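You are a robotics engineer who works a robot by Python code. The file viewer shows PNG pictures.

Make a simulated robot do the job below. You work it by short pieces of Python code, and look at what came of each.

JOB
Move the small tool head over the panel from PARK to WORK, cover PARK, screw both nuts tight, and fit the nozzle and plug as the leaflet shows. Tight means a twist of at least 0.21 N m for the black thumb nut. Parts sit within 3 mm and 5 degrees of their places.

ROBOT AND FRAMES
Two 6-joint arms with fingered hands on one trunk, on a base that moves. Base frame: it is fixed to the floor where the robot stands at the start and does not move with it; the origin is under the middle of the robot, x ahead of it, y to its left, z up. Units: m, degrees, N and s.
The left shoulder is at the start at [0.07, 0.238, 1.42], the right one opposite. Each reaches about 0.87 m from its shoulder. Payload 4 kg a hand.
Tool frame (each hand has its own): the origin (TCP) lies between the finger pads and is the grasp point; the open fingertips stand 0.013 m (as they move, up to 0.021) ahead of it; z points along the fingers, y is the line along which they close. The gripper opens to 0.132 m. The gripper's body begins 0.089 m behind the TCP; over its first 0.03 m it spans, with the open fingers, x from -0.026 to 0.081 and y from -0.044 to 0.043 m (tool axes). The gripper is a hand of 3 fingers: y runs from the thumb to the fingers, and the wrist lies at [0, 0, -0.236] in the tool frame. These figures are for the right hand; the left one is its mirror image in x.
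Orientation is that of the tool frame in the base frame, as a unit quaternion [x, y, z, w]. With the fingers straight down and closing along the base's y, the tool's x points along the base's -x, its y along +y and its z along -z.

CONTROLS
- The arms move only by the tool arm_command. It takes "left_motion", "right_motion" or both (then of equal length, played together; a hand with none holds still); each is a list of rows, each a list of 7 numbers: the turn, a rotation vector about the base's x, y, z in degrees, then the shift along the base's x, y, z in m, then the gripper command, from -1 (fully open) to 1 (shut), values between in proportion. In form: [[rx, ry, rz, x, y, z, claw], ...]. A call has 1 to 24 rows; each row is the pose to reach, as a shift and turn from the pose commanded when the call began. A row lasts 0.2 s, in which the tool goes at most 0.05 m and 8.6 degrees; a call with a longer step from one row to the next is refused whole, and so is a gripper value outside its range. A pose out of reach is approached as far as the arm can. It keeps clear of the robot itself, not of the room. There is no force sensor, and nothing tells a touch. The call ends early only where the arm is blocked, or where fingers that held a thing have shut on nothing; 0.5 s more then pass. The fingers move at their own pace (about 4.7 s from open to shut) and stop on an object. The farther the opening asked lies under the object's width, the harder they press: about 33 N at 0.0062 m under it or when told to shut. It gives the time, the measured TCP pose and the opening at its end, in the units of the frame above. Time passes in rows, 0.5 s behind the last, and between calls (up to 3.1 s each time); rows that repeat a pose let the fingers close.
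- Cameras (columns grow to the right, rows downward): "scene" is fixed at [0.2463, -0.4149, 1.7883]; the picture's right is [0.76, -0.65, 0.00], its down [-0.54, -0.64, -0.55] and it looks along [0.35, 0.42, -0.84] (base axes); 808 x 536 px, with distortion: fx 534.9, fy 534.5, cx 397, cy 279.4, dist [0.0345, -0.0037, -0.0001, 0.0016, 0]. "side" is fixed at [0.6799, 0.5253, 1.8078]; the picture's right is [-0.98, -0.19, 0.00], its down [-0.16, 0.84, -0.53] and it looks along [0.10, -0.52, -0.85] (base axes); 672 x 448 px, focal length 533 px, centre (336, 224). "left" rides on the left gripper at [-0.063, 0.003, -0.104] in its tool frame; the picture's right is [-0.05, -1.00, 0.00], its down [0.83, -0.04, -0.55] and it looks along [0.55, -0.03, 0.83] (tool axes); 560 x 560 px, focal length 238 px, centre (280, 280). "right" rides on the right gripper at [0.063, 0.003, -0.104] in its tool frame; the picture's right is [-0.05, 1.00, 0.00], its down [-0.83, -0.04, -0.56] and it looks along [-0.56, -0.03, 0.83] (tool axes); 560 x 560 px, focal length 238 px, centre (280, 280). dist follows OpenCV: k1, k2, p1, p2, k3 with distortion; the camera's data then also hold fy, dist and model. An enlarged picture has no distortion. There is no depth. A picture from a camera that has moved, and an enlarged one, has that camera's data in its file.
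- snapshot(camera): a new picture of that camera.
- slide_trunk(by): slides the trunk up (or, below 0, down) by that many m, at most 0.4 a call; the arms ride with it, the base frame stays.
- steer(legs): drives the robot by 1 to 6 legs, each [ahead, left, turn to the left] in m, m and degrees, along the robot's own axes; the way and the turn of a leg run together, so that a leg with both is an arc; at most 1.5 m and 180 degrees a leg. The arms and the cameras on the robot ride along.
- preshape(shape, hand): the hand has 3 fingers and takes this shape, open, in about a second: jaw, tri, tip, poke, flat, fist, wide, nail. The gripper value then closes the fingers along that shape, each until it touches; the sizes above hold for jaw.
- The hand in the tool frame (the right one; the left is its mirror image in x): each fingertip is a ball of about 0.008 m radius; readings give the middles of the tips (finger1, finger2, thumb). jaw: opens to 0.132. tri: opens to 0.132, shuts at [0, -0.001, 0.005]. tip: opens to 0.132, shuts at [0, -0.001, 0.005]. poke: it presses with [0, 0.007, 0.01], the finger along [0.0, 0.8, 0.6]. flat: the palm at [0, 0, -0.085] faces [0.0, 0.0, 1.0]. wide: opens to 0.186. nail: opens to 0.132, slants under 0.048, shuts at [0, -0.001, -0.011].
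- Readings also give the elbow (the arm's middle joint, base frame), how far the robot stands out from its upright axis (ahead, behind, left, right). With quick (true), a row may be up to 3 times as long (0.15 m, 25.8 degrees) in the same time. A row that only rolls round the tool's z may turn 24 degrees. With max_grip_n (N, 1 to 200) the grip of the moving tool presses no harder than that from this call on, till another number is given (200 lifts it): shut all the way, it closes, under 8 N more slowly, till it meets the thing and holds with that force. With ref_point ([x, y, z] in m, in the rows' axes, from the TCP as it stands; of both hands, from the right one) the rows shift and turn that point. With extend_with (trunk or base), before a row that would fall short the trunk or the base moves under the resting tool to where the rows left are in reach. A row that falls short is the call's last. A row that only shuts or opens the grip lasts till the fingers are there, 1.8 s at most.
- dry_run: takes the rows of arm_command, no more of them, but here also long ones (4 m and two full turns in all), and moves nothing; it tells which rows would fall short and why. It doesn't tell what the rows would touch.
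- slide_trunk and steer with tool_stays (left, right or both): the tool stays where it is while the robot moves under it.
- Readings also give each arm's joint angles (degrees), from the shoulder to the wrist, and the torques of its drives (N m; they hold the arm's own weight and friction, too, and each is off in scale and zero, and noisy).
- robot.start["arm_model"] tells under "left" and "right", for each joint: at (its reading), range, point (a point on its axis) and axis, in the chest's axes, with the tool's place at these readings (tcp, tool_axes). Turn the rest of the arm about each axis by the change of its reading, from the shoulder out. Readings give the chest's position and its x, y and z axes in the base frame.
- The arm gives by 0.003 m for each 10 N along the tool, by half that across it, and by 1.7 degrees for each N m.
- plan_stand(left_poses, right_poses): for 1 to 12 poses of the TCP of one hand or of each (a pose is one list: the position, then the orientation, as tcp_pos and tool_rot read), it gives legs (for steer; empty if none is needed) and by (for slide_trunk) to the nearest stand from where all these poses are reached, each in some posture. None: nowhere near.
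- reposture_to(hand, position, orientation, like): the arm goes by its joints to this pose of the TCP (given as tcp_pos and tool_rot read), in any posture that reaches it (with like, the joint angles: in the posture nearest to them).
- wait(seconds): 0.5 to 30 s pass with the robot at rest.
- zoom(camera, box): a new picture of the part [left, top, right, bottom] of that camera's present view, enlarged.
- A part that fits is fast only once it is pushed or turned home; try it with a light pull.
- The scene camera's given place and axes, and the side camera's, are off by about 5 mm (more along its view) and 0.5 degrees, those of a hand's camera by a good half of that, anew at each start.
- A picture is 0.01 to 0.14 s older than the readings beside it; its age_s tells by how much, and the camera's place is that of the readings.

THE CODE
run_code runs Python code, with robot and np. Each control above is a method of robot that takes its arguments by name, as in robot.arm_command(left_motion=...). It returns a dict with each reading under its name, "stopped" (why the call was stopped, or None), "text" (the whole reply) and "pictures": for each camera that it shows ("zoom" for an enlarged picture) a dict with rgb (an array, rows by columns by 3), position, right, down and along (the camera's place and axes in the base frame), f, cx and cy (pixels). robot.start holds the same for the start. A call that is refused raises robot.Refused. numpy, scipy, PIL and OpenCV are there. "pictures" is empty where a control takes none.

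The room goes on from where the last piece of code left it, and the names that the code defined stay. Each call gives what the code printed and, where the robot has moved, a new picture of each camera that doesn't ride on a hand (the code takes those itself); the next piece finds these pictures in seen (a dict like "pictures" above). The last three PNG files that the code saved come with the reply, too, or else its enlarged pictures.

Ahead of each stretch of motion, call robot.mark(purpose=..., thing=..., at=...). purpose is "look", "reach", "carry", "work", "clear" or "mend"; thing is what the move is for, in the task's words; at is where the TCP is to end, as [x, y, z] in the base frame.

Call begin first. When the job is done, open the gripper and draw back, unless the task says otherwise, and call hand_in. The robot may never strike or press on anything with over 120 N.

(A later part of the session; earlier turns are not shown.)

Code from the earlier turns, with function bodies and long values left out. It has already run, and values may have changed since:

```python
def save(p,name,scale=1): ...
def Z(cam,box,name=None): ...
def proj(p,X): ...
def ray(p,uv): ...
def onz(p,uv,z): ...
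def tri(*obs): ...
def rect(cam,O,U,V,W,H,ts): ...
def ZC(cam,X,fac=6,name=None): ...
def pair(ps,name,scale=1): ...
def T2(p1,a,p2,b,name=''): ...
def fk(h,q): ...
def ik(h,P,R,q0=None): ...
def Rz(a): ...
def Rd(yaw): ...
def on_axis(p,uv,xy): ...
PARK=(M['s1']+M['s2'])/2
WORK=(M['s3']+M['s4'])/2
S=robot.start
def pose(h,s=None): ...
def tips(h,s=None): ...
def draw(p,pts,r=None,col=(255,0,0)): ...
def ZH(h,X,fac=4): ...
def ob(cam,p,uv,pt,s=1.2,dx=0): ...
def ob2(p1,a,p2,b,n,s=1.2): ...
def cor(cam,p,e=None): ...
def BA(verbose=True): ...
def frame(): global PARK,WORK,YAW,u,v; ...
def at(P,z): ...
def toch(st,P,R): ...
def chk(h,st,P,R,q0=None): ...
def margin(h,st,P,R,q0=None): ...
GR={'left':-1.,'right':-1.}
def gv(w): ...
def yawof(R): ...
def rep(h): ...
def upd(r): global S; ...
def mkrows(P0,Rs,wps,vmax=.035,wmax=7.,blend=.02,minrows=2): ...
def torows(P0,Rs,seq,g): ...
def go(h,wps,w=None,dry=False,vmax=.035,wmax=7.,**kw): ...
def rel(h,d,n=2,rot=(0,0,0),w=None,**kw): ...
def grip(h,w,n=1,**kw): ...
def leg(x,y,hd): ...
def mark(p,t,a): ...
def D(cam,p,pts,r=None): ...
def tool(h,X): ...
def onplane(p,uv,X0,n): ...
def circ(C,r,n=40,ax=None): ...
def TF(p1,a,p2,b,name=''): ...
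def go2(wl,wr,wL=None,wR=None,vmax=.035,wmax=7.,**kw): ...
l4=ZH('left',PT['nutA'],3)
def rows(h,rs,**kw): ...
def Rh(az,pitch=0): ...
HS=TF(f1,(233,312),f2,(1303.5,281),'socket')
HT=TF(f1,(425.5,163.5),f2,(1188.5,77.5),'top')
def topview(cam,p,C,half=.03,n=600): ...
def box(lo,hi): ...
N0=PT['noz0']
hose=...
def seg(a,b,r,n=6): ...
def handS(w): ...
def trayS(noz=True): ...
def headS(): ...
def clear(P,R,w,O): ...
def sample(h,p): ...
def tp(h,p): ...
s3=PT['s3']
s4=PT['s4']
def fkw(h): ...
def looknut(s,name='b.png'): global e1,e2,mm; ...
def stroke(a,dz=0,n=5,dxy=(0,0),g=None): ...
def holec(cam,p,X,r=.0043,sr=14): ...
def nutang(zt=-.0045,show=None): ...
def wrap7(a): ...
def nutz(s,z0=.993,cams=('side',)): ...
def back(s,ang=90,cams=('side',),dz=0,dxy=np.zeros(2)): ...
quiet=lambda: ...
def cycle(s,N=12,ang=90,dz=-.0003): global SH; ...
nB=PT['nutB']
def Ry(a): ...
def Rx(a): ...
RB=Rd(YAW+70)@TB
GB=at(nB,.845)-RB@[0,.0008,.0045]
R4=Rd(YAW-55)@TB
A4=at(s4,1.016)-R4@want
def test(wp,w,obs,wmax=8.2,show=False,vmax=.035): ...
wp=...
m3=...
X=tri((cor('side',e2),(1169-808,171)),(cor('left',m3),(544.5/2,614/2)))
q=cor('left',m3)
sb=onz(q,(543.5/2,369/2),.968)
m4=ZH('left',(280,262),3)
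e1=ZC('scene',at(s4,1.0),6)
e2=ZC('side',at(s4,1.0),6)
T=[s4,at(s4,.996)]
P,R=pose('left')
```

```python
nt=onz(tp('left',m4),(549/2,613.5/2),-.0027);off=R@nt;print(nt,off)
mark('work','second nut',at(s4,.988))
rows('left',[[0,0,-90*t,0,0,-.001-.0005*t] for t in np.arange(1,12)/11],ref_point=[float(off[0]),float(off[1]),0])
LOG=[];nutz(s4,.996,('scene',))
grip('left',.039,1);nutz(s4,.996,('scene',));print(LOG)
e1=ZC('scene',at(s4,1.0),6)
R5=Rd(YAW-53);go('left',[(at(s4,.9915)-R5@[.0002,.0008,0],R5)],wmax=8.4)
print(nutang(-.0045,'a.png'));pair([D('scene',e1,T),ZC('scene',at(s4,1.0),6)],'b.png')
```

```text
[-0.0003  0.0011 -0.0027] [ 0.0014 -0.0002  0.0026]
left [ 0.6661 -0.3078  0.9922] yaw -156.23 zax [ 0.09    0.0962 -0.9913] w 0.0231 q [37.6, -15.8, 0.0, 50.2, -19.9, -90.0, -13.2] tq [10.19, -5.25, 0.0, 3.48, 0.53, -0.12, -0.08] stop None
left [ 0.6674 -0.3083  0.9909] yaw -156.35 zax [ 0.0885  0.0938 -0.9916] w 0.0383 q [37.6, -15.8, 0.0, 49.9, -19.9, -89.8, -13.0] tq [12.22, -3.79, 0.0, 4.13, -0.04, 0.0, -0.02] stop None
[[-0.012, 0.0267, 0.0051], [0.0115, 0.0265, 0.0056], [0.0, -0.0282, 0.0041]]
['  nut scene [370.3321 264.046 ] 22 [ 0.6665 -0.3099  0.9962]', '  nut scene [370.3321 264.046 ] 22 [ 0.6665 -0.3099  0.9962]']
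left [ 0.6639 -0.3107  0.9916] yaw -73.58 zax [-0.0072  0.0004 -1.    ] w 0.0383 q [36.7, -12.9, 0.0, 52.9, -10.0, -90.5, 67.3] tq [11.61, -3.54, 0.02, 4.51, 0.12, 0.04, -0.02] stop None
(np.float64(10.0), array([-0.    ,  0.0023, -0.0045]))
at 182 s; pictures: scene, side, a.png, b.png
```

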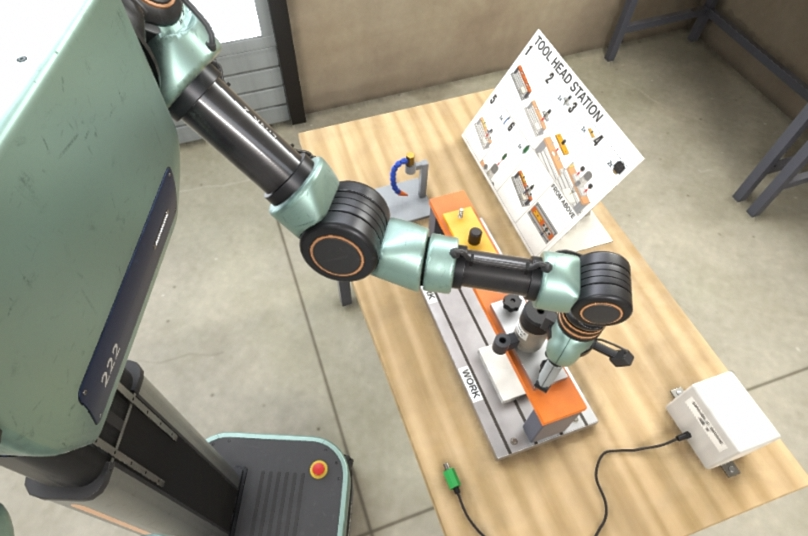

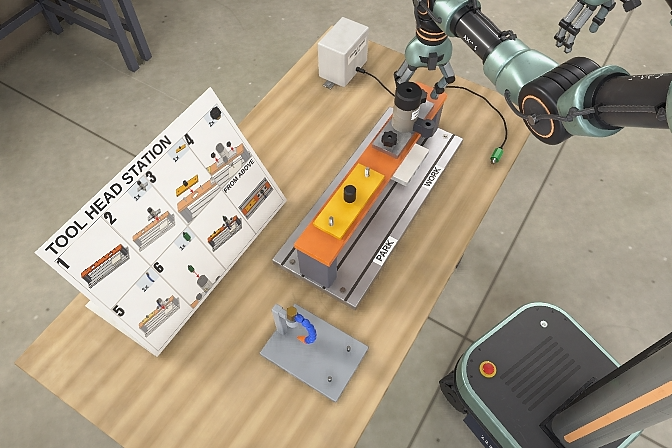

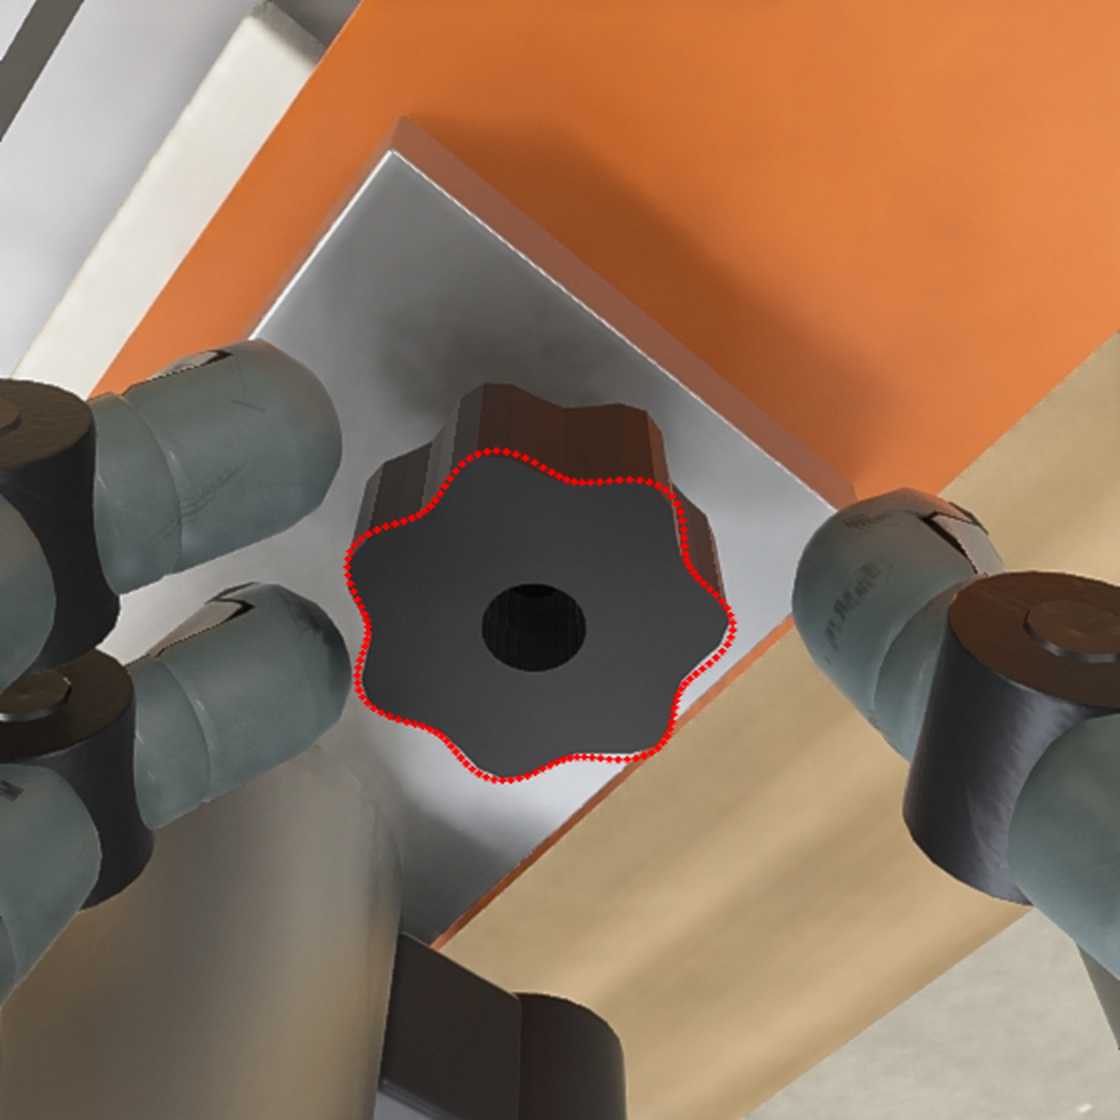

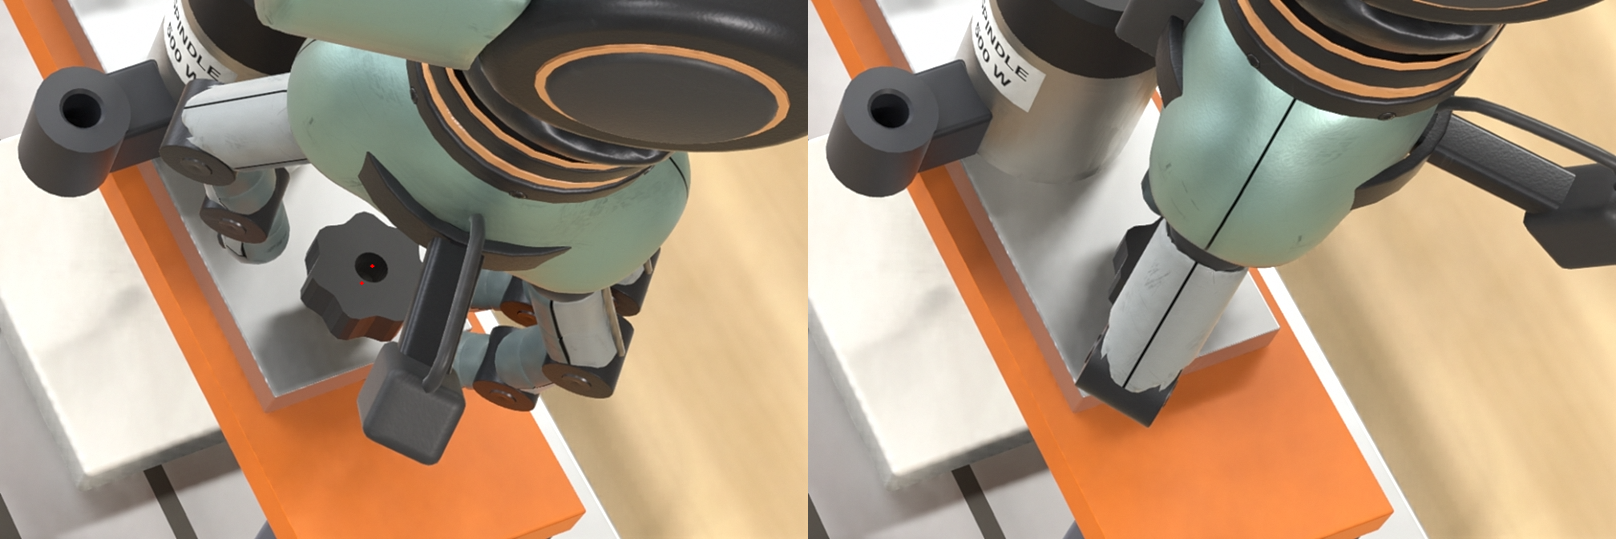

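```python
P,R=pose('left');d=R@[.0004,.0016,0];F=np.array([.14,.37,.62,.86,1]);off=R@[.0003,.0005,0];SH=off-Rz(-90)@off
def state(k):
    a,c=nutang(-.004,'c.png');p=ZC('scene',at(s4,1.0),6);uv,sc=holec('scene',p,at(s4,.993))
    print(k,'ang',a,c,'z %.4f'%on_axis(cor('scene',p),uv,s4)[2],round(float(sc)),'tq',S['left_joint torques'],pose('left')[0],'w',S['left_gripper_width'],S['stopped']);return S['left_joint torques'][6]
with quiet():
    rows('left',[[0,-.3,0,d[0],d[1],0,GR['left']],[0,-.3,0,d[0],d[1],0,1]],max_grip_n=16);a0=nutang(-.004)
    stroke(-90,-.0003,5,SH[:2])
print(a0);state(2)
def full(part=1.):
    o=gv(.037);rs=[[0,0,0,0,0,0,o]]+[[0,0,90*t,-SH[0]*t,-SH[1]*t,0,o] for t in F]+[[0,0,90,-SH[0],-SH[1],0,1]]
    rs+=[[0,0,90*(1-t),-SH[0]*(1-t),-SH[1]*(1-t),-.0003*t,1] for t in F if t<=part]
    with quiet(): rows('left',rs)
for kk in range(3,6):
    full()
    if state(kk)<-.18 or S['stopped']: break
```

```text
(np.float64(6.5), array([ 0.0001,  0.0013, -0.004 ]))
2 ang 7.0 [-0.0002  0.001  -0.004 ] z 0.9976 9 tq [13.55, -4.77, 0.04, 5.09, -0.03, 0.37, -0.07] [ 0.6653 -0.3089  0.9909] w 0.024 None
3 ang 45.5 [-0.0001 -0.0001 -0.004 ] z 0.9924 7 tq [10.75, -4.91, -0.07, 4.22, 0.14, -0.28, 0.0] [ 0.6666 -0.3092  0.99  ] w 0.0232 None
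4 ang 30.75 [ 0.0002  0.0008 -0.004 ] z 0.9965 9 tq [12.42, -6.53, 0.06, 4.49, 0.83, -0.18, -0.09] [ 0.6666 -0.3082  0.988 ] w 0.0232 None
5 ang 18.0 [ 0.0005  0.0009 -0.004 ] z 0.9953 8 tq [12.09, -5.43, -0.08, 4.74, 0.37, -0.14, -0.05] [ 0.6663 -0.3082  0.9881] w 0.0229 None
at 201 s; pictures: scene, side, c.png
```

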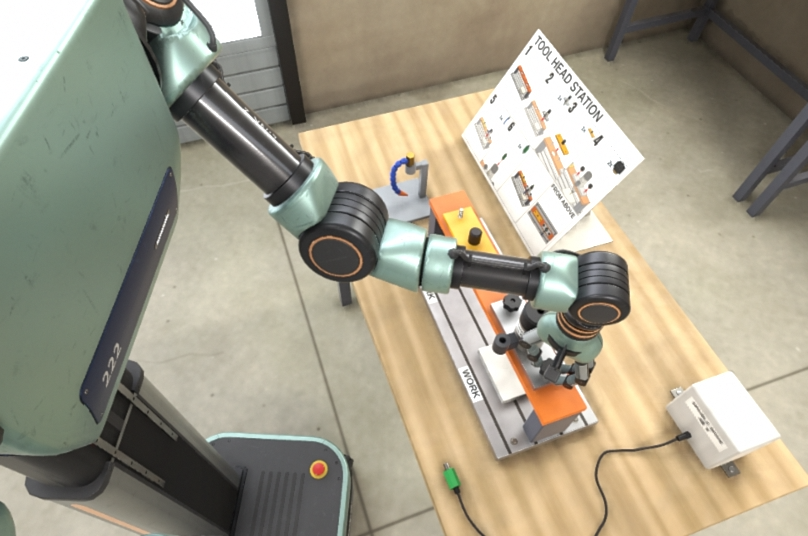

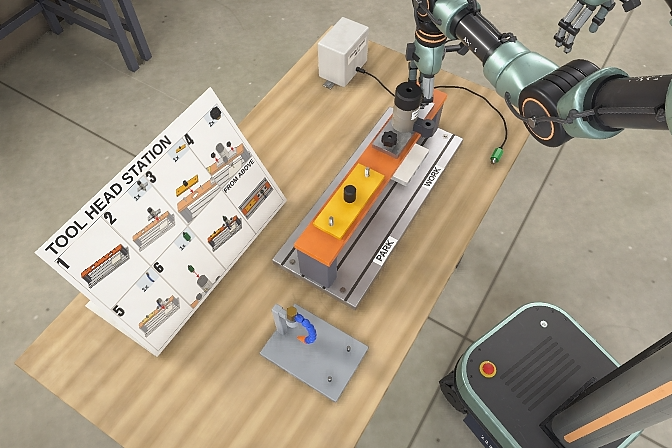

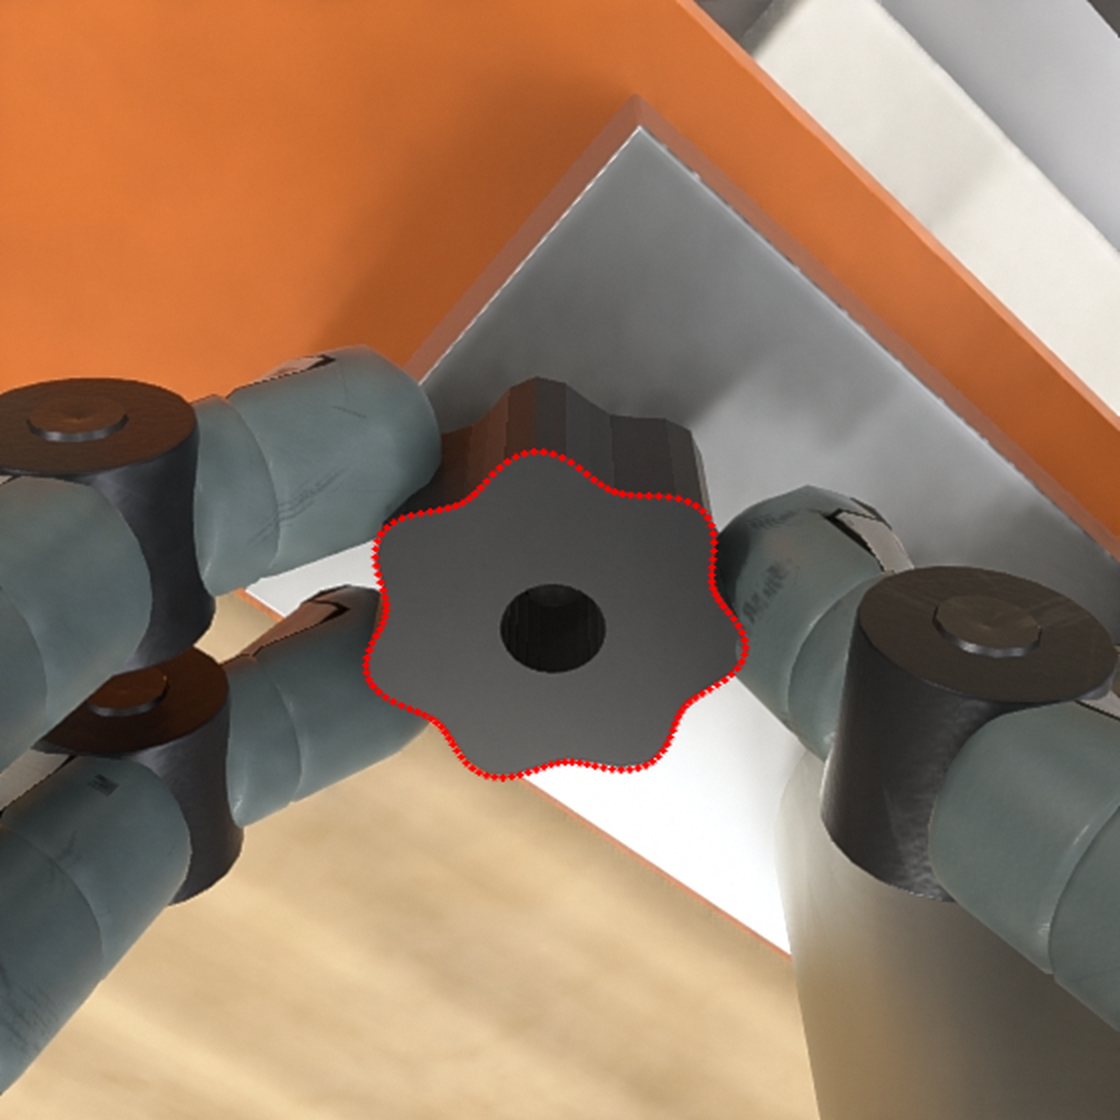

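```python
def full(part=1.,up=.0002,**kw):
    o=gv(.037);rs=[[0,0,0,0,0,0,o]]+[[0,0,90*t,-SH[0]*t,-SH[1]*t,up*t,o] for t in F]+[[0,0,90,-SH[0],-SH[1],up,1]]
    rs+=[[0,0,90*(1-t),-SH[0]*(1-t),-SH[1]*(1-t),up-.0003*t,1] for t in F if t<=part]
    with quiet(): rows('left',rs,**kw)
for kk in range(6,16):
    full()
    if state(kk)<-.18 or S['stopped']: break
rep('left')
```

```text
6 ang 4.5 [ 0.0003  0.0009 -0.004 ] z 0.9955 9 tq [10.93, -6.48, 0.17, 4.22, 0.82, -0.07, -0.11] [ 0.6661 -0.3084  0.9881] w 0.022 None
7 ang 43.5 [-0.      0.0014 -0.004 ] z 0.9958 9 tq [13.43, -6.49, 0.0, 4.91, 0.42, 0.32, -0.07] [ 0.6665 -0.3077  0.9878] w 0.0228 None
8 ang 30.0 [-0.0002  0.0003 -0.004 ] z 0.9960 9 tq [11.79, -5.9, 0.04, 4.09, 1.13, -0.18, -0.08] [ 0.6664 -0.3084  0.9888] w 0.0229 None
9 ang 17.0 [-0.0003  0.001  -0.004 ] z 0.9957 8 tq [12.04, -6.79, -0.1, 4.59, 0.75, -0.07, -0.07] [ 0.6667 -0.3084  0.9877] w 0.0236 None
10 ang 3.5 [-0.0001  0.0013 -0.004 ] z 0.9953 9 tq [12.61, -5.62, 0.17, 4.77, 0.82, 0.36, -0.08] [ 0.6665 -0.3082  0.9877] w 0.0235 None
11 ang 42.0 [-0.      0.0013 -0.004 ] z 0.9950 9 tq [11.42, -6.67, -0.04, 4.5, 0.8, -0.06, -0.07] [ 0.6654 -0.3092  0.9883] w 0.0241 None
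12 ang 29.0 [-0.0006  0.0015 -0.004 ] z 0.9950 9 tq [13.1, -6.67, -0.04, 4.75, 0.72, 0.22, -0.06] [ 0.6659 -0.309   0.9882] w 0.024 None
13 ang 17.25 [-0.0012  0.0007 -0.004 ] z 0.9956 9 tq [12.61, -6.31, 0.07, 4.35, 1.0, -0.06, -0.08] [ 0.668  -0.3088  0.9886] w 0.023 None
14 ang 2.25 [-0.0007  0.001  -0.004 ] z 0.9963 9 tq [12.82, -6.46, -0.11, 4.55, 1.08, -0.16, -0.07] [ 0.6675 -0.3087  0.9886] w 0.0229 None
15 ang 40.75 [-0.0009  0.0013 -0.004 ] z 0.9955 9 tq [12.34, -6.71, -0.06, 4.91, 0.71, -0.13, -0.05] [ 0.6663 -0.3083  0.988 ] w 0.0231 None
left [ 0.6663 -0.3083  0.988 ] yaw -163.79 zax [ 0.0023 -0.0017 -1.    ] w 0.0231 q [36.1, -12.8, 0.0, 53.5, -10.5, -90.0, -23.0] tq [12.34, -6.71, -0.06, 4.91, 0.71, -0.13, -0.05] stop None
at 249 s; pictures: scene, side, c.png
```

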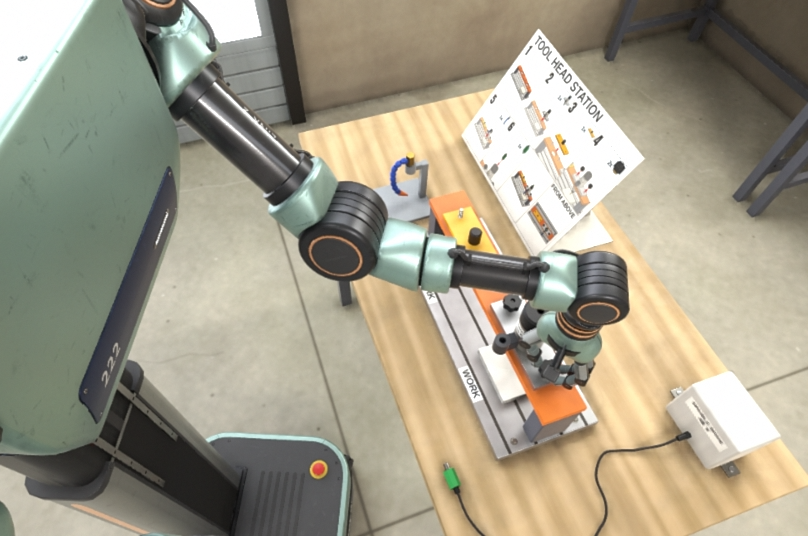

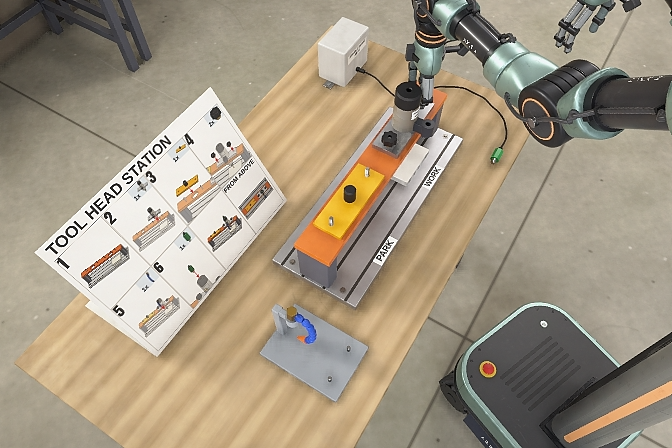

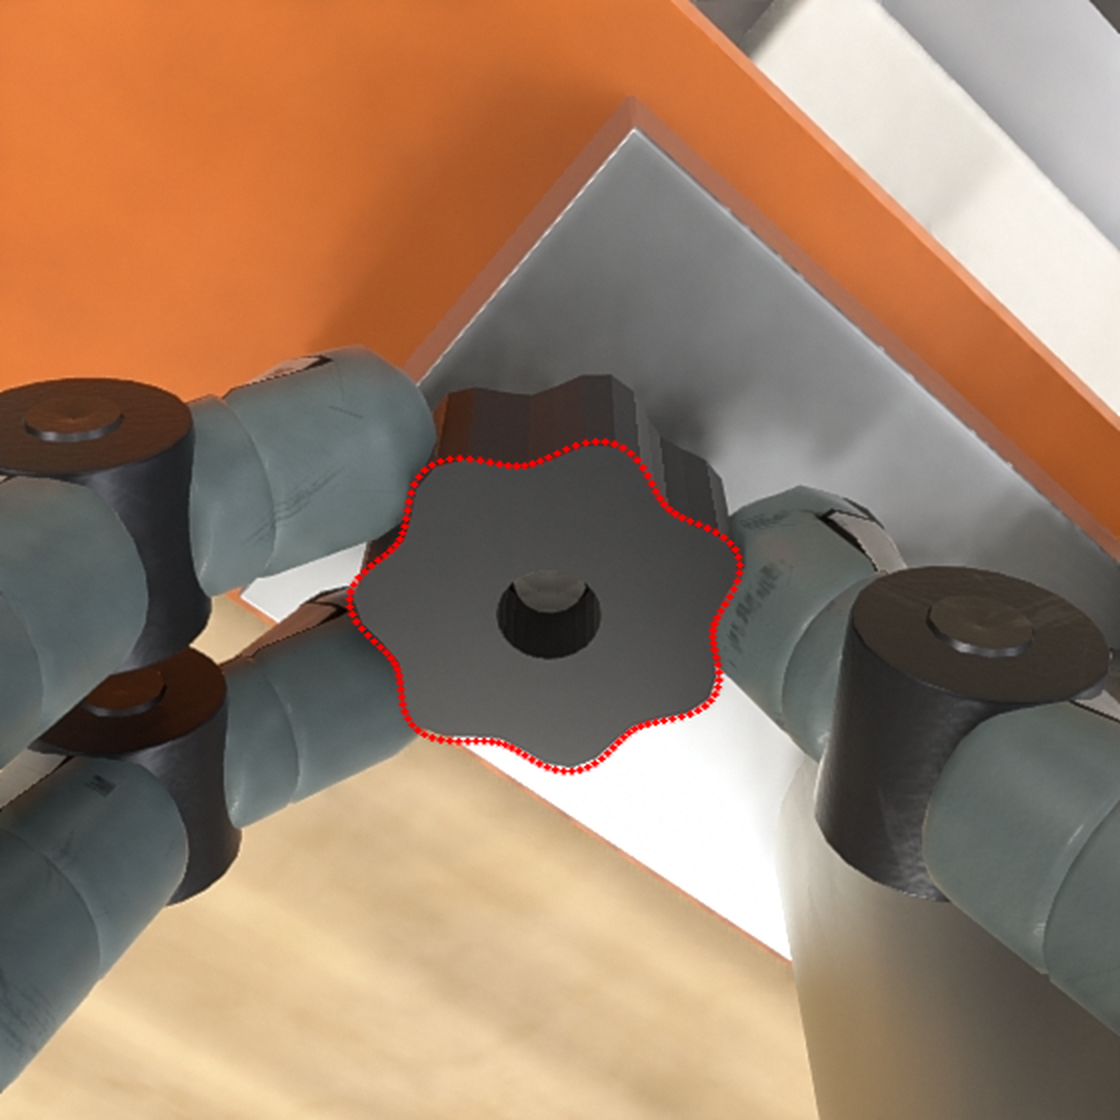

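```python
full(up=0,max_grip_n=20);t=state(16)
if t>-.36:
    full(.14,up=0,max_grip_n=26);tot=12.6;t=state(17)
    while t>-.37 and tot<83:
        da=min(15 if t>-.15 else 7,90-tot)
        with quiet(): stroke(-da,0,1)
        tot+=da;t=state(tot)
rep('left')
```

```text
16 ang 28.5 [-0.0012  0.0015 -0.004 ] z 0.9940 9 tq [12.17, -6.57, -0.09, 4.91, 0.92, -0.03, -0.06] [ 0.6666 -0.3081  0.9877] w 0.0232 None
17 ang 18.0 [-0.0014  0.001  -0.004 ] z 1.0000 7 tq [14.46, -4.03, -0.03, 5.54, 0.28, 0.42, -0.03] [ 0.6643 -0.3089  0.9879] w 0.023 None
27.6 ang 13.25 [-0.0015  0.0008 -0.004 ] z 0.9920 12 tq [14.7, -4.68, -0.03, 5.6, -0.07, 0.46, -0.08] [ 0.6646 -0.3086  0.9878] w 0.023 None
42.6 ang 18.0 [-0.0015  0.0008 -0.004 ] z 0.9916 16 tq [14.28, -4.63, 0.06, 5.78, 0.18, 0.5, -0.08] [ 0.6663 -0.3085  0.9867] w 0.0235 None
57.6 ang 17.75 [-0.0015  0.0008 -0.004 ] z 0.9917 16 tq [14.49, -5.92, -0.21, 5.68, 0.41, 0.66, -0.1] [ 0.6665 -0.3083  0.9867] w 0.0235 None
72.6 ang 13.0 [-0.0014  0.0008 -0.004 ] z 0.9916 16 tq [14.63, -5.65, 0.13, 5.43, 0.59, 0.51, -0.19] [ 0.6663 -0.3082  0.9875] w 0.0235 None
79.6 ang 15.5 [-0.0015  0.0008 -0.004 ] z 0.9916 16 tq [14.21, -6.47, 0.09, 5.45, 0.49, 0.39, -0.26] [ 0.6664 -0.3081  0.9875] w 0.0235 None
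86.6 ang 14.25 [-0.0015  0.0009 -0.004 ] z 0.9918 9 tq [14.5, -6.84, 0.06, 5.46, 0.93, 0.28, -0.35] [ 0.6666 -0.3081  0.9875] w 0.0235 None
left [ 0.6666 -0.3081  0.9875] yaw -159.49 zax [ 0.0043 -0.0013 -1.    ] w 0.0235 q [36.3, -12.8, 0.0, 53.1, -10.4, -89.8, -18.7] tq [14.5, -6.84, 0.06, 5.46, 0.93, 0.28, -0.35] stop None
at 262 s; pictures: scene, side, c.png
```

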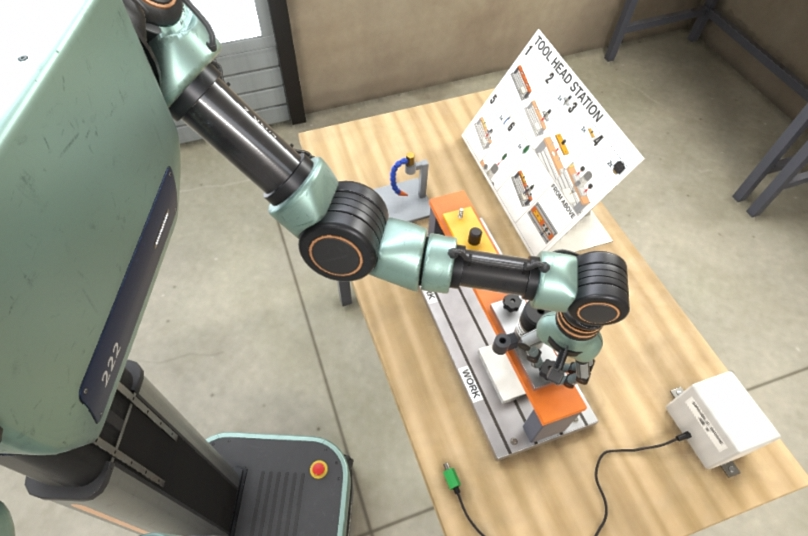

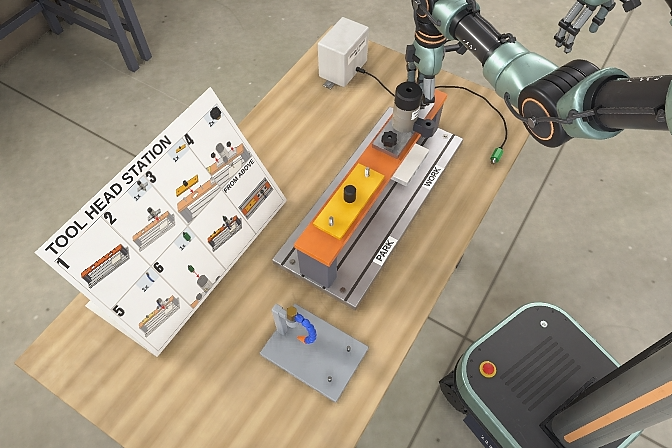

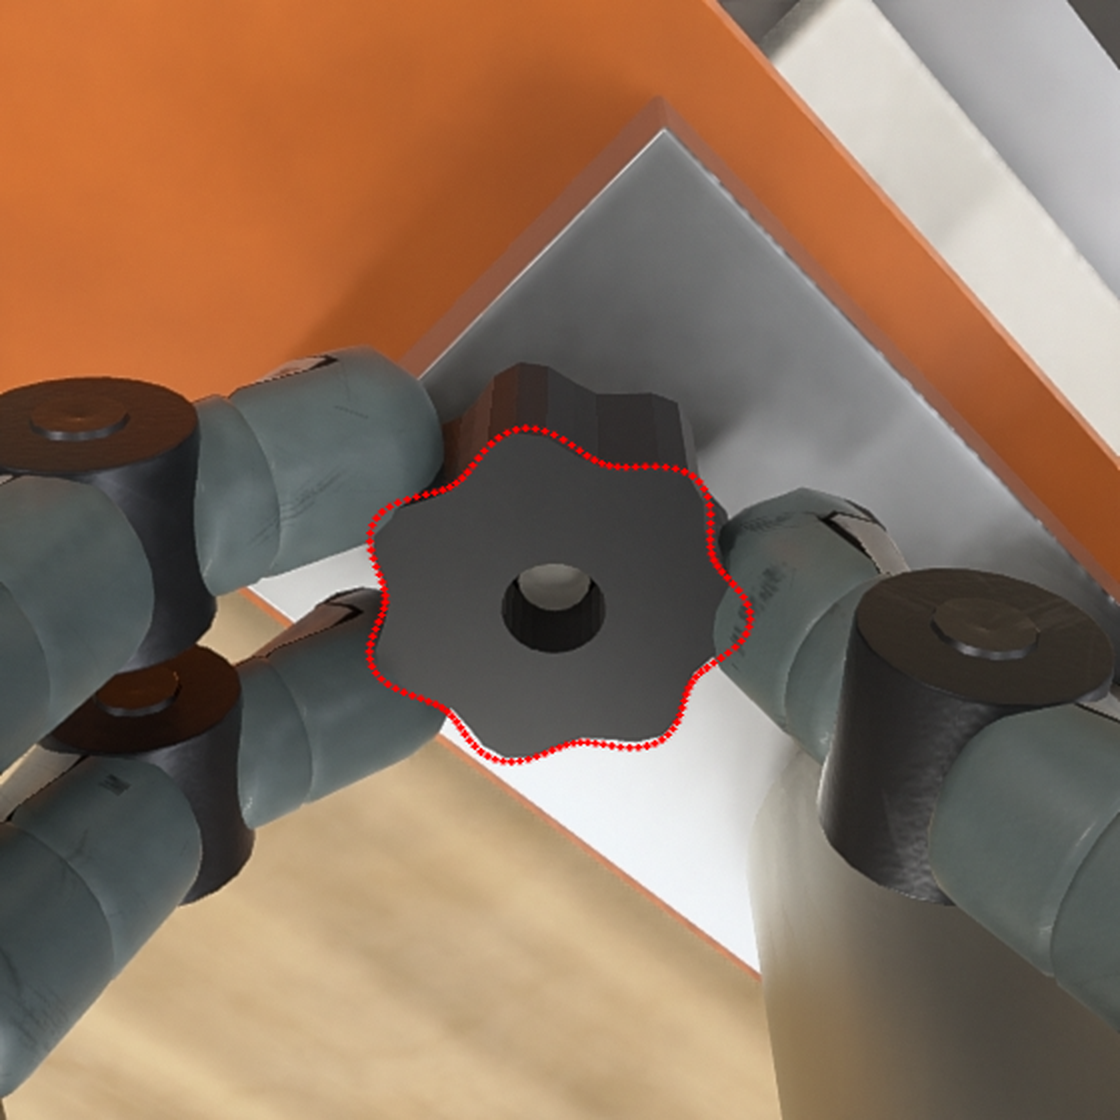

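```python
stroke(-3.4,0,1)
q=cor('left',l4);V=np.array([onz(q,np.array(p)/1.5,N0[2]-.001) for p in[(494,174),(542,170),(567,208),(547,253),(500,258),(476,218)]]);c=V.mean(0)
print(c,N0,[(round(np.linalg.norm(x-c)*1000,1),round(np.degrees(np.arctan2((x-c)@v,(x-c)@u)))) for x in V])
t5=ZC('scene',at(N0,.93),6);t6=ZC('side',at(N0,.93),6);T=np.r_[hose,[N0]];pair([D('scene',t5,T),D('side',t6,T)],'a.png',1.3)
P,R=pose('left');RN=Rd(YAW-171);GN=at(N0,.969)
wp=[(at(P-.005*v,1.03),None,.02),(at(P-.005*v+.005*u,1.083),None),(at(s3+.035*u,1.085),Rd(YAW-150)),(at(PARK,1.04),Rd(YAW-165)),(at(N0-.05*v,1.005),RN),(at(N0,.997),RN,.025)]
test(wp,.036,[trayS(),headS()]);go('left',wp,dry=True)
```

```text
left [ 0.6667 -0.3082  0.9875] yaw -162.75 zax [-0.0006  0.004  -1.    ] w 0.0235 q [36.6, -12.8, 0.0, 52.6, -10.5, -89.8, -21.8] tq [14.33, -8.2, 0.12, 5.39, 1.09, 0.32, -0.35] stop None
[0.8223 0.2036 0.9717] [0.8222 0.2036 0.9727] [(np.float64(9.4), 60), (np.float64(9.2), -3), (np.float64(9.6), -60), (np.float64(9.5), -120), (np.float64(9.6), 177), (np.float64(9.4), 118)]
n 22 err 0.0 clear -5.2 qmin [ -12.  -14.    0.   53.  -11. -111.  -69.] qmax [ 38.  62.   0.  92.  65. -73. -22.]
22 every row is in reach
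left fingertips at the last pose, as now bent (base frame): [[0.805, 0.186, 0.993], [0.829, 0.183, 0.993], [0.826, 0.221, 0.995]]
at 263 s; pictures: scene, side, a.png
```

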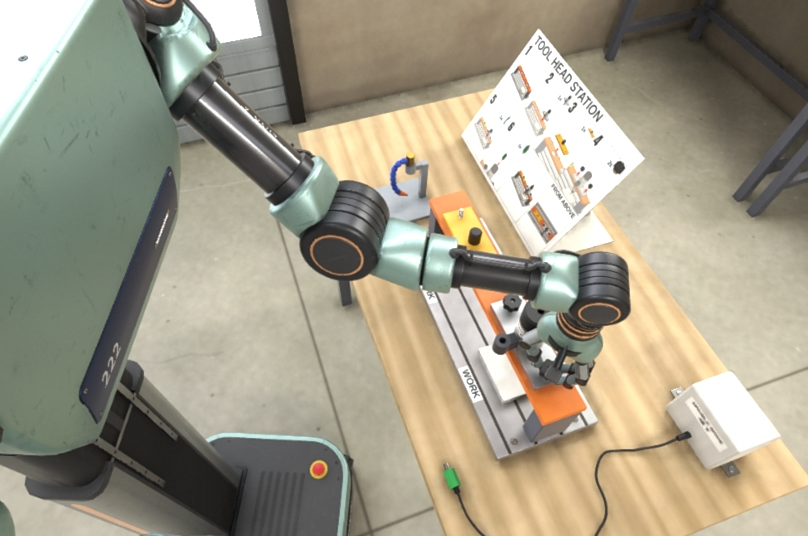

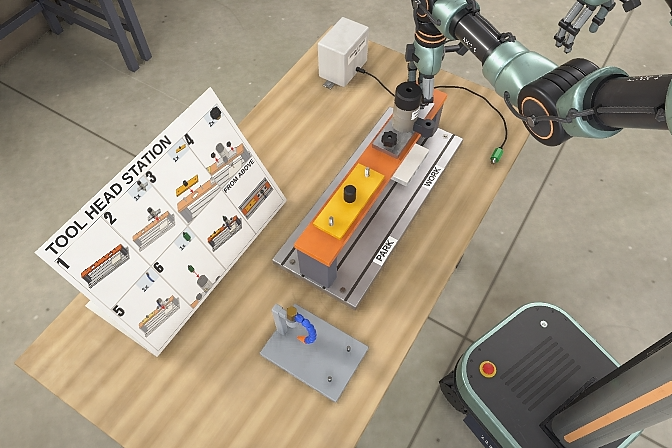

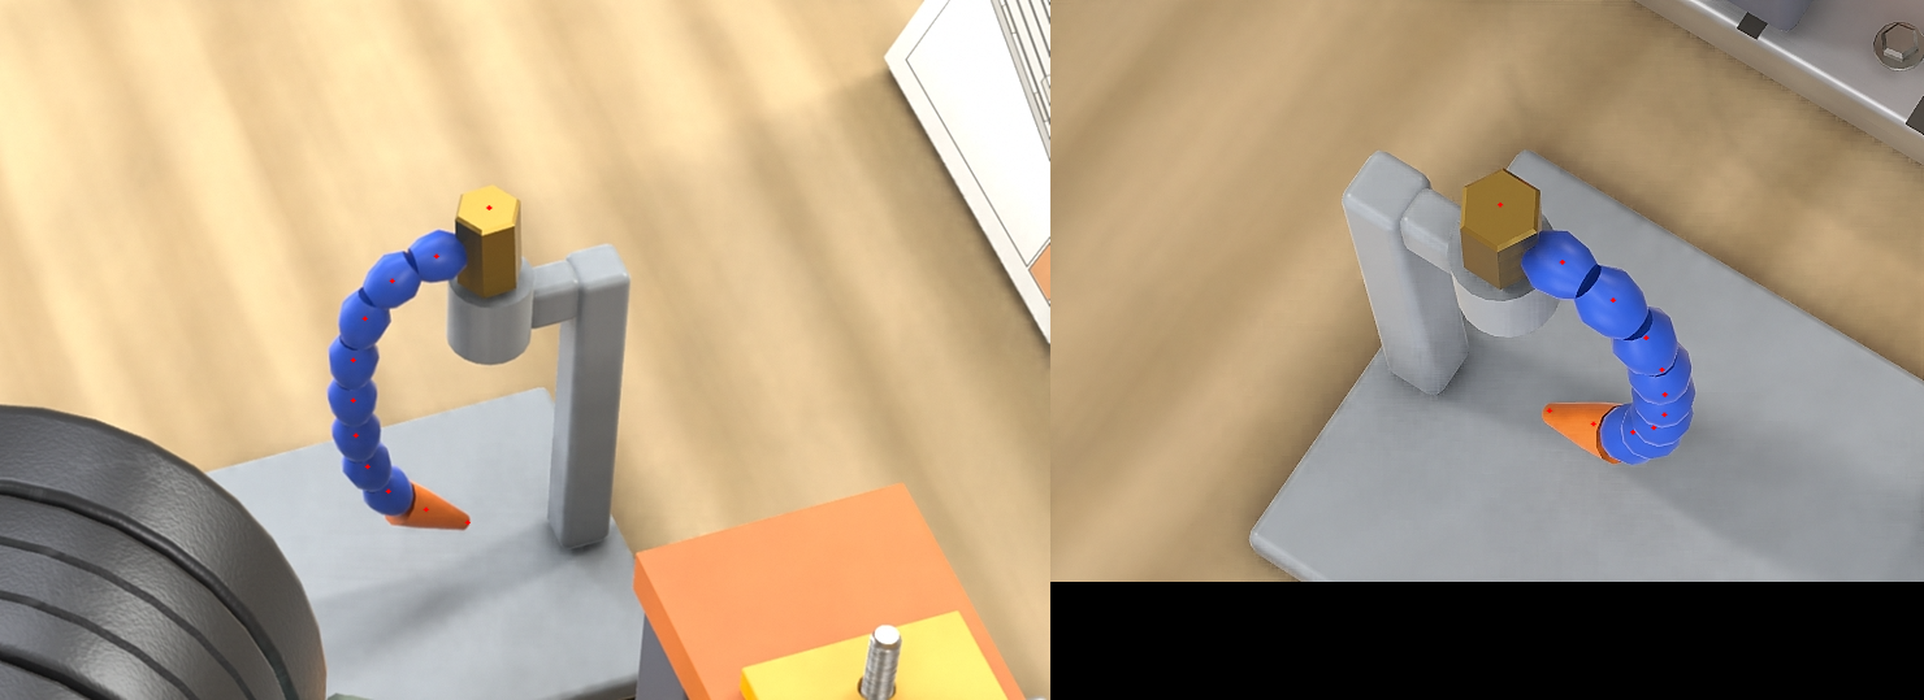

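```python
wp=[(at(P-.005*v,1.03),None,.02),(at(P-.007*v+.01*u,1.092),None),(at(s3+.042*u,1.092),Rd(YAW-150)),(at(PARK,1.04),Rd(YAW-165)),(at(N0-.05*v,1.005),RN),(at(N0,.997),RN,.025)]
ok=test(wp,.036,[trayS(),headS()])
pa=ZH('left',(280,262),3)
mark('clear','second nut',wp[1][0]);grip('left',.037,1)
pb=ZH('left',(280,262),3);pair([pa,pb],'c.png',1.5)
mark('reach','nozzle',GN)
P,R=pose('left');seq=mkrows(P,R,wp);rows('left',torows(P,R,seq,[gv(.037) if i<6 else gv(.028) for i in range(len(seq))]))
m1=ZH('left',N0,3);sample('left',m1);save(D('left',m1,[N0]),'a.png',2)
e1=ZC('scene',at(WORK,1.0),5);e2=ZC('side',at(WORK,1.0),6);T=[at(s3,.991),at(s4,.991),HS,HT];pair([D('scene',e1,T),D('side',e2,T)],'b.png')
```

```text
n 23 err 0.0 clear 3.4 qmin [ -12.  -14.    0.   53.  -11. -111.  -69.] qmax [ 40.  62.   0.  92.  65. -73. -22.]
left [ 0.666  -0.3089  0.9883] yaw -163.56 zax [ 0.  0. -1.] w 0.0367 q [36.5, -12.8, 0.0, 52.8, -10.4, -90.0, -22.7] tq [12.27, -3.15, -0.02, 4.09, 0.13, 0.07, -0.05] stop None
[[-0.0124, 0.026, 0.0049], [0.0121, 0.0259, 0.0062], [0.0001, -0.0277, 0.0036]]
left [0.8198 0.2032 0.997 ] yaw 168.41 zax [-0.004   0.0004 -1.    ] w 0.0278 q [-12.5, 62.6, 0.0, 80.0, 64.8, -73.1, -67.6] tq [4.48, 17.94, -0.1, 1.41, -0.11, -0.09, -0.06] stop None
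at 270 s; pictures: scene, side, c.png, a.png, b.png
```

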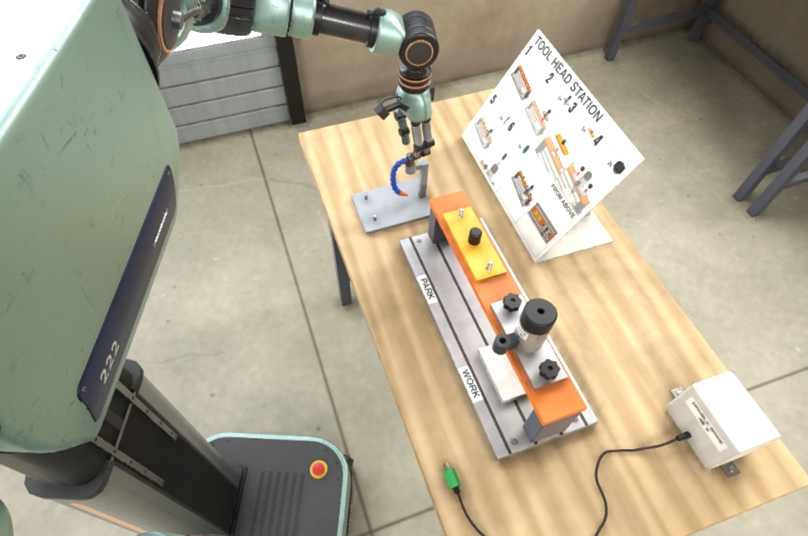

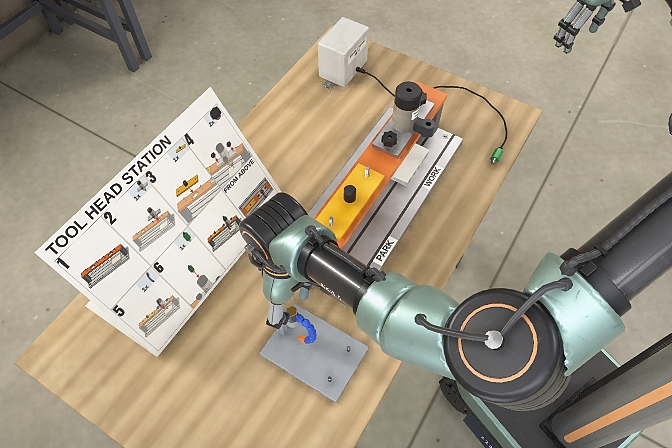

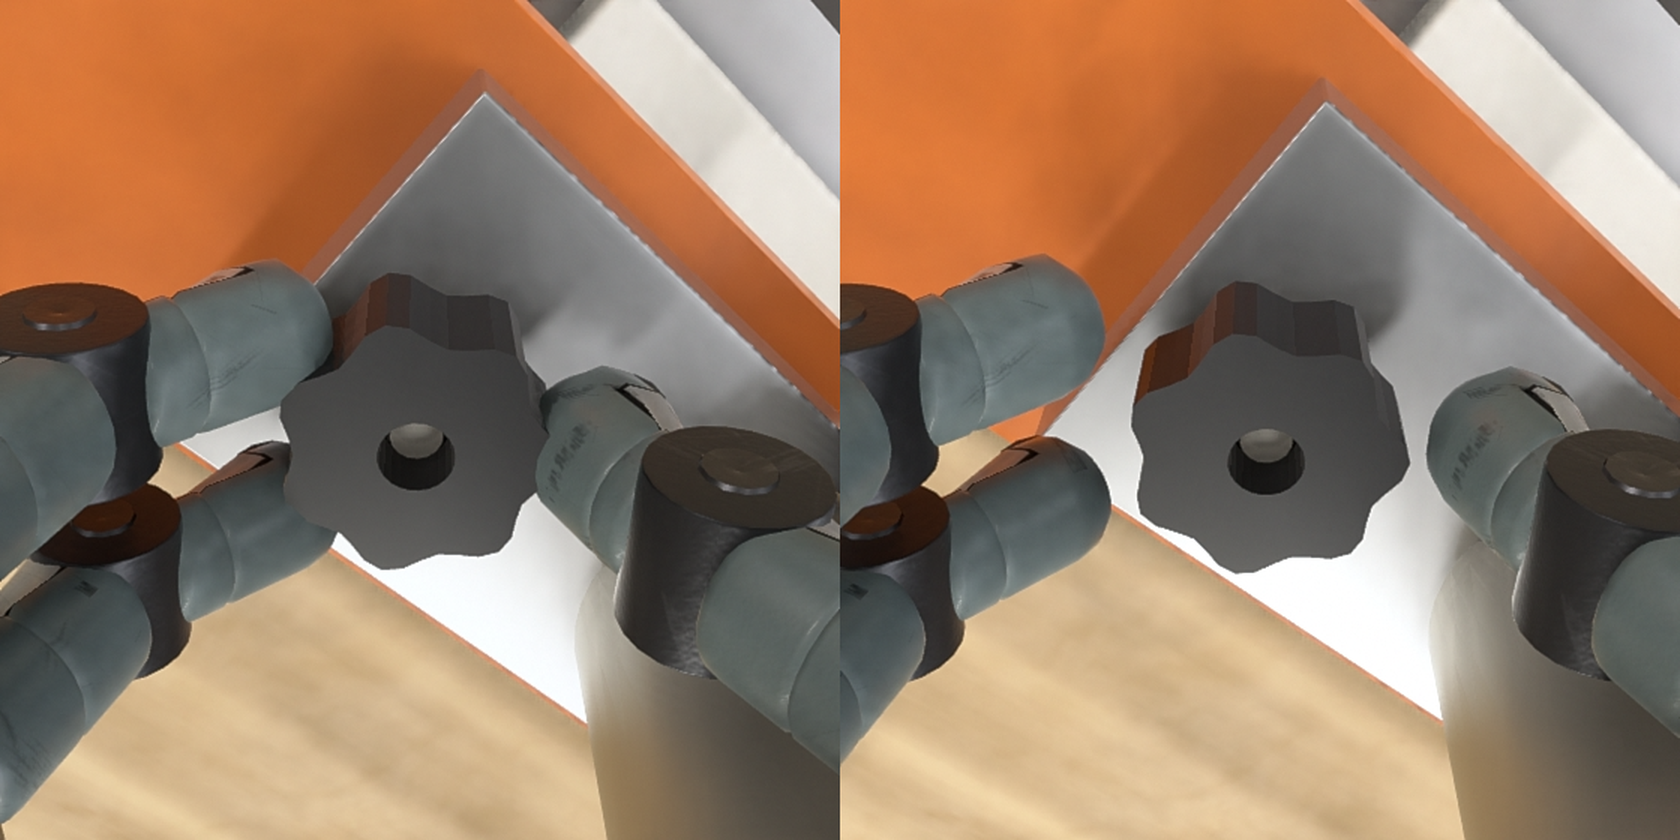

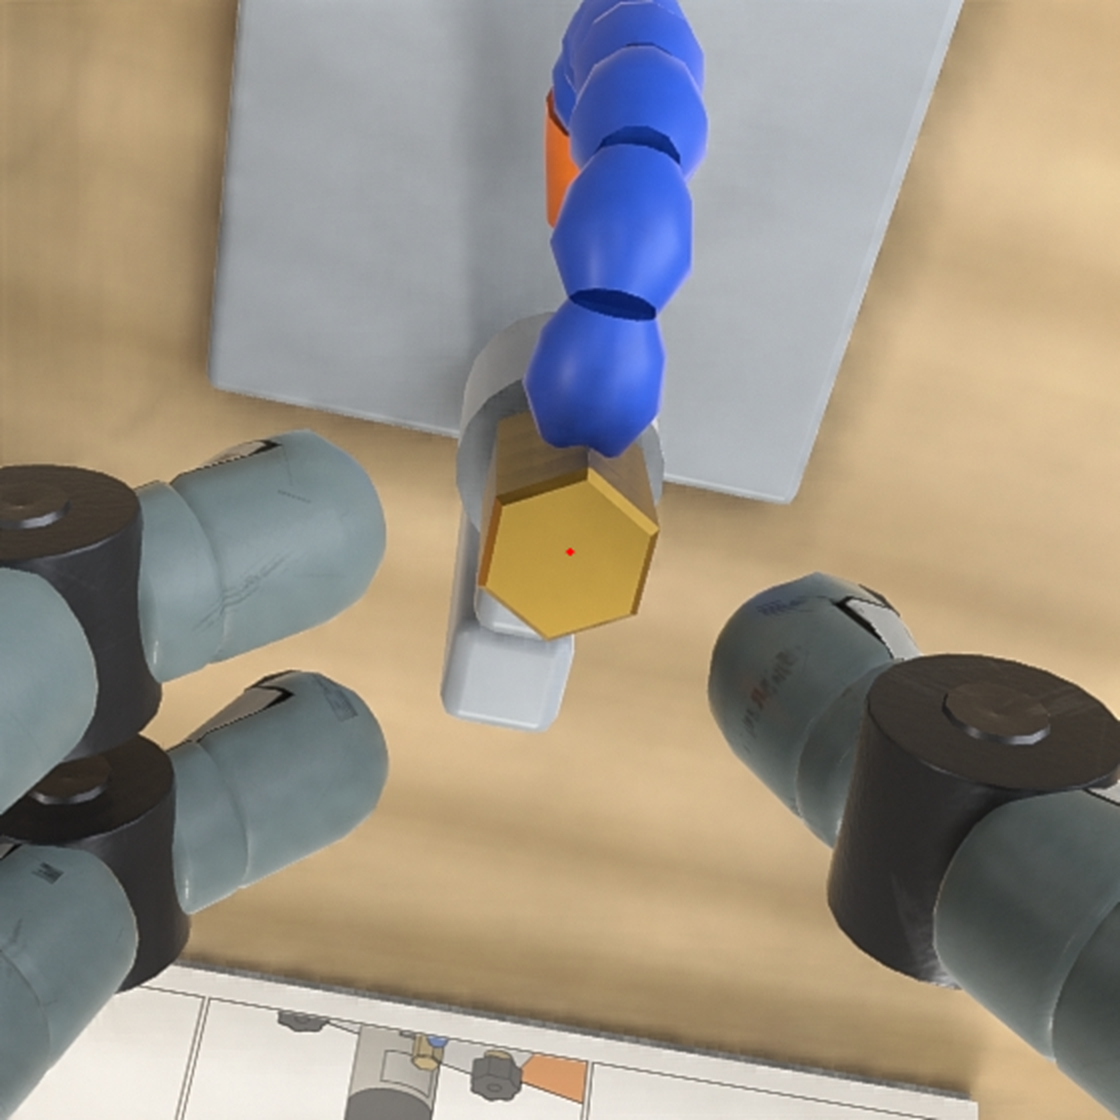

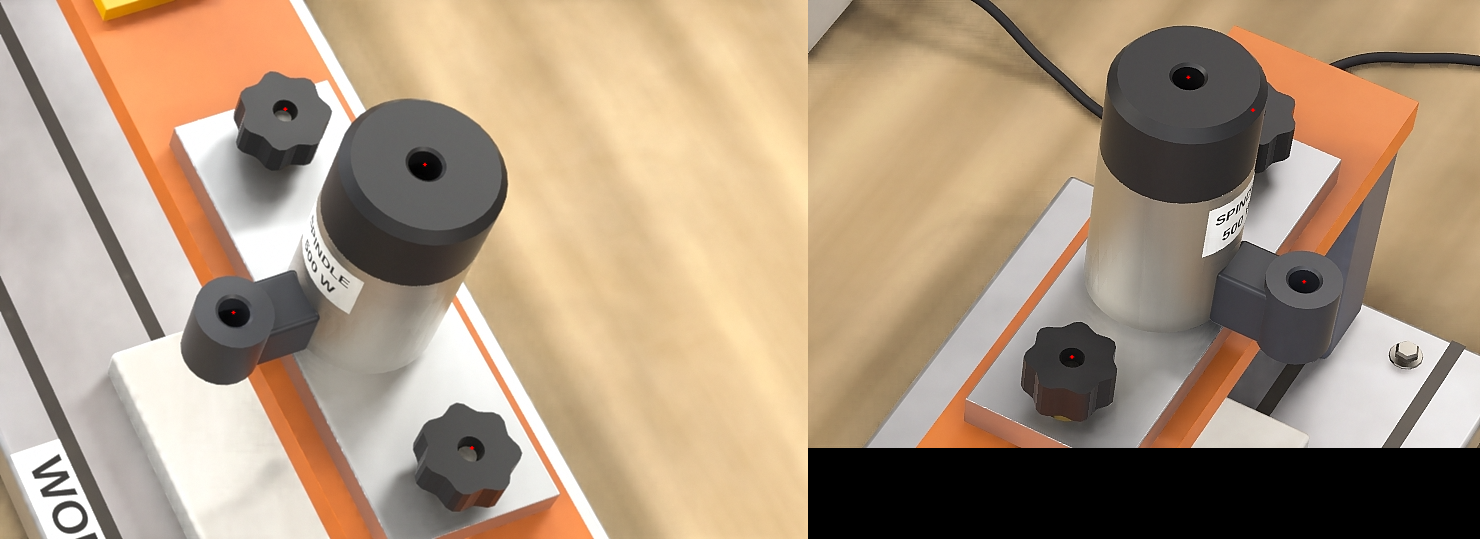

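```python
P,R=pose('left');q=tp('left',m1)
V=np.array([onz(q,np.array(p)/2,P[2]-N0[2]) for p in[(587,479),(650,535),(631,613),(548,637),(486,583),(505,505)]]);nt=V.mean(0);print(nt,tool('left',N0),[(round(np.linalg.norm(x-nt)*1000,1),round(np.degrees(np.arctan2(*(x-nt)[[1,0]])))) for x in V])
d=R@(nt-[.0003,.0015,0]);d[2]=.9685-P[2]
go('left',[(P+d*[1,1,.35],None,.012),(P+d,None,.012)],w=.024)
grip('left',0,1,max_grip_n=25)
m2=ZH('left',(280,240),2.5);sample('left',m2);save(m2,'a.png',2)
t5=ZC('scene',at(N0,.93),6);t6=ZC('side',at(N0,.93),6);T=np.r_[hose,[N0]];pair([D('scene',t5,T),D('side',t6,T)],'b.png',1.3)
```

```text
[ 0.0003 -0.0024  0.0243] [ 0.0024 -0.0009  0.0243] [(np.float64(8.6), -172), (np.float64(8.4), -112), (np.float64(8.7), -51), (np.float64(8.8), 9), (np.float64(8.4), 70), (np.float64(8.4), 131)]
left [0.8219 0.2058 0.9694] yaw 168.41 zax [-0.004   0.0004 -1.    ] w 0.0246 q [-9.3, 57.3, 0.0, 75.0, 60.3, -73.0, -71.5] tq [4.13, 17.1, -0.19, 2.11, -0.07, -0.07, -0.04] stop None
left [0.8223 0.2057 0.969 ] yaw 168.41 zax [-0.002   0.0002 -1.    ] w 0.0102 q [-9.4, 57.4, 0.0, 75.0, 60.3, -72.9, -71.5] tq [3.22, 18.5, -0.18, 1.98, -0.01, -0.3, 0.01] stop None
[[-0.0121, 0.0107, 0.0048], [0.0119, 0.0108, 0.004], [0.0001, -0.0132, 0.003]]
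at 274 s; pictures: scene, side, a.png, b.png
```

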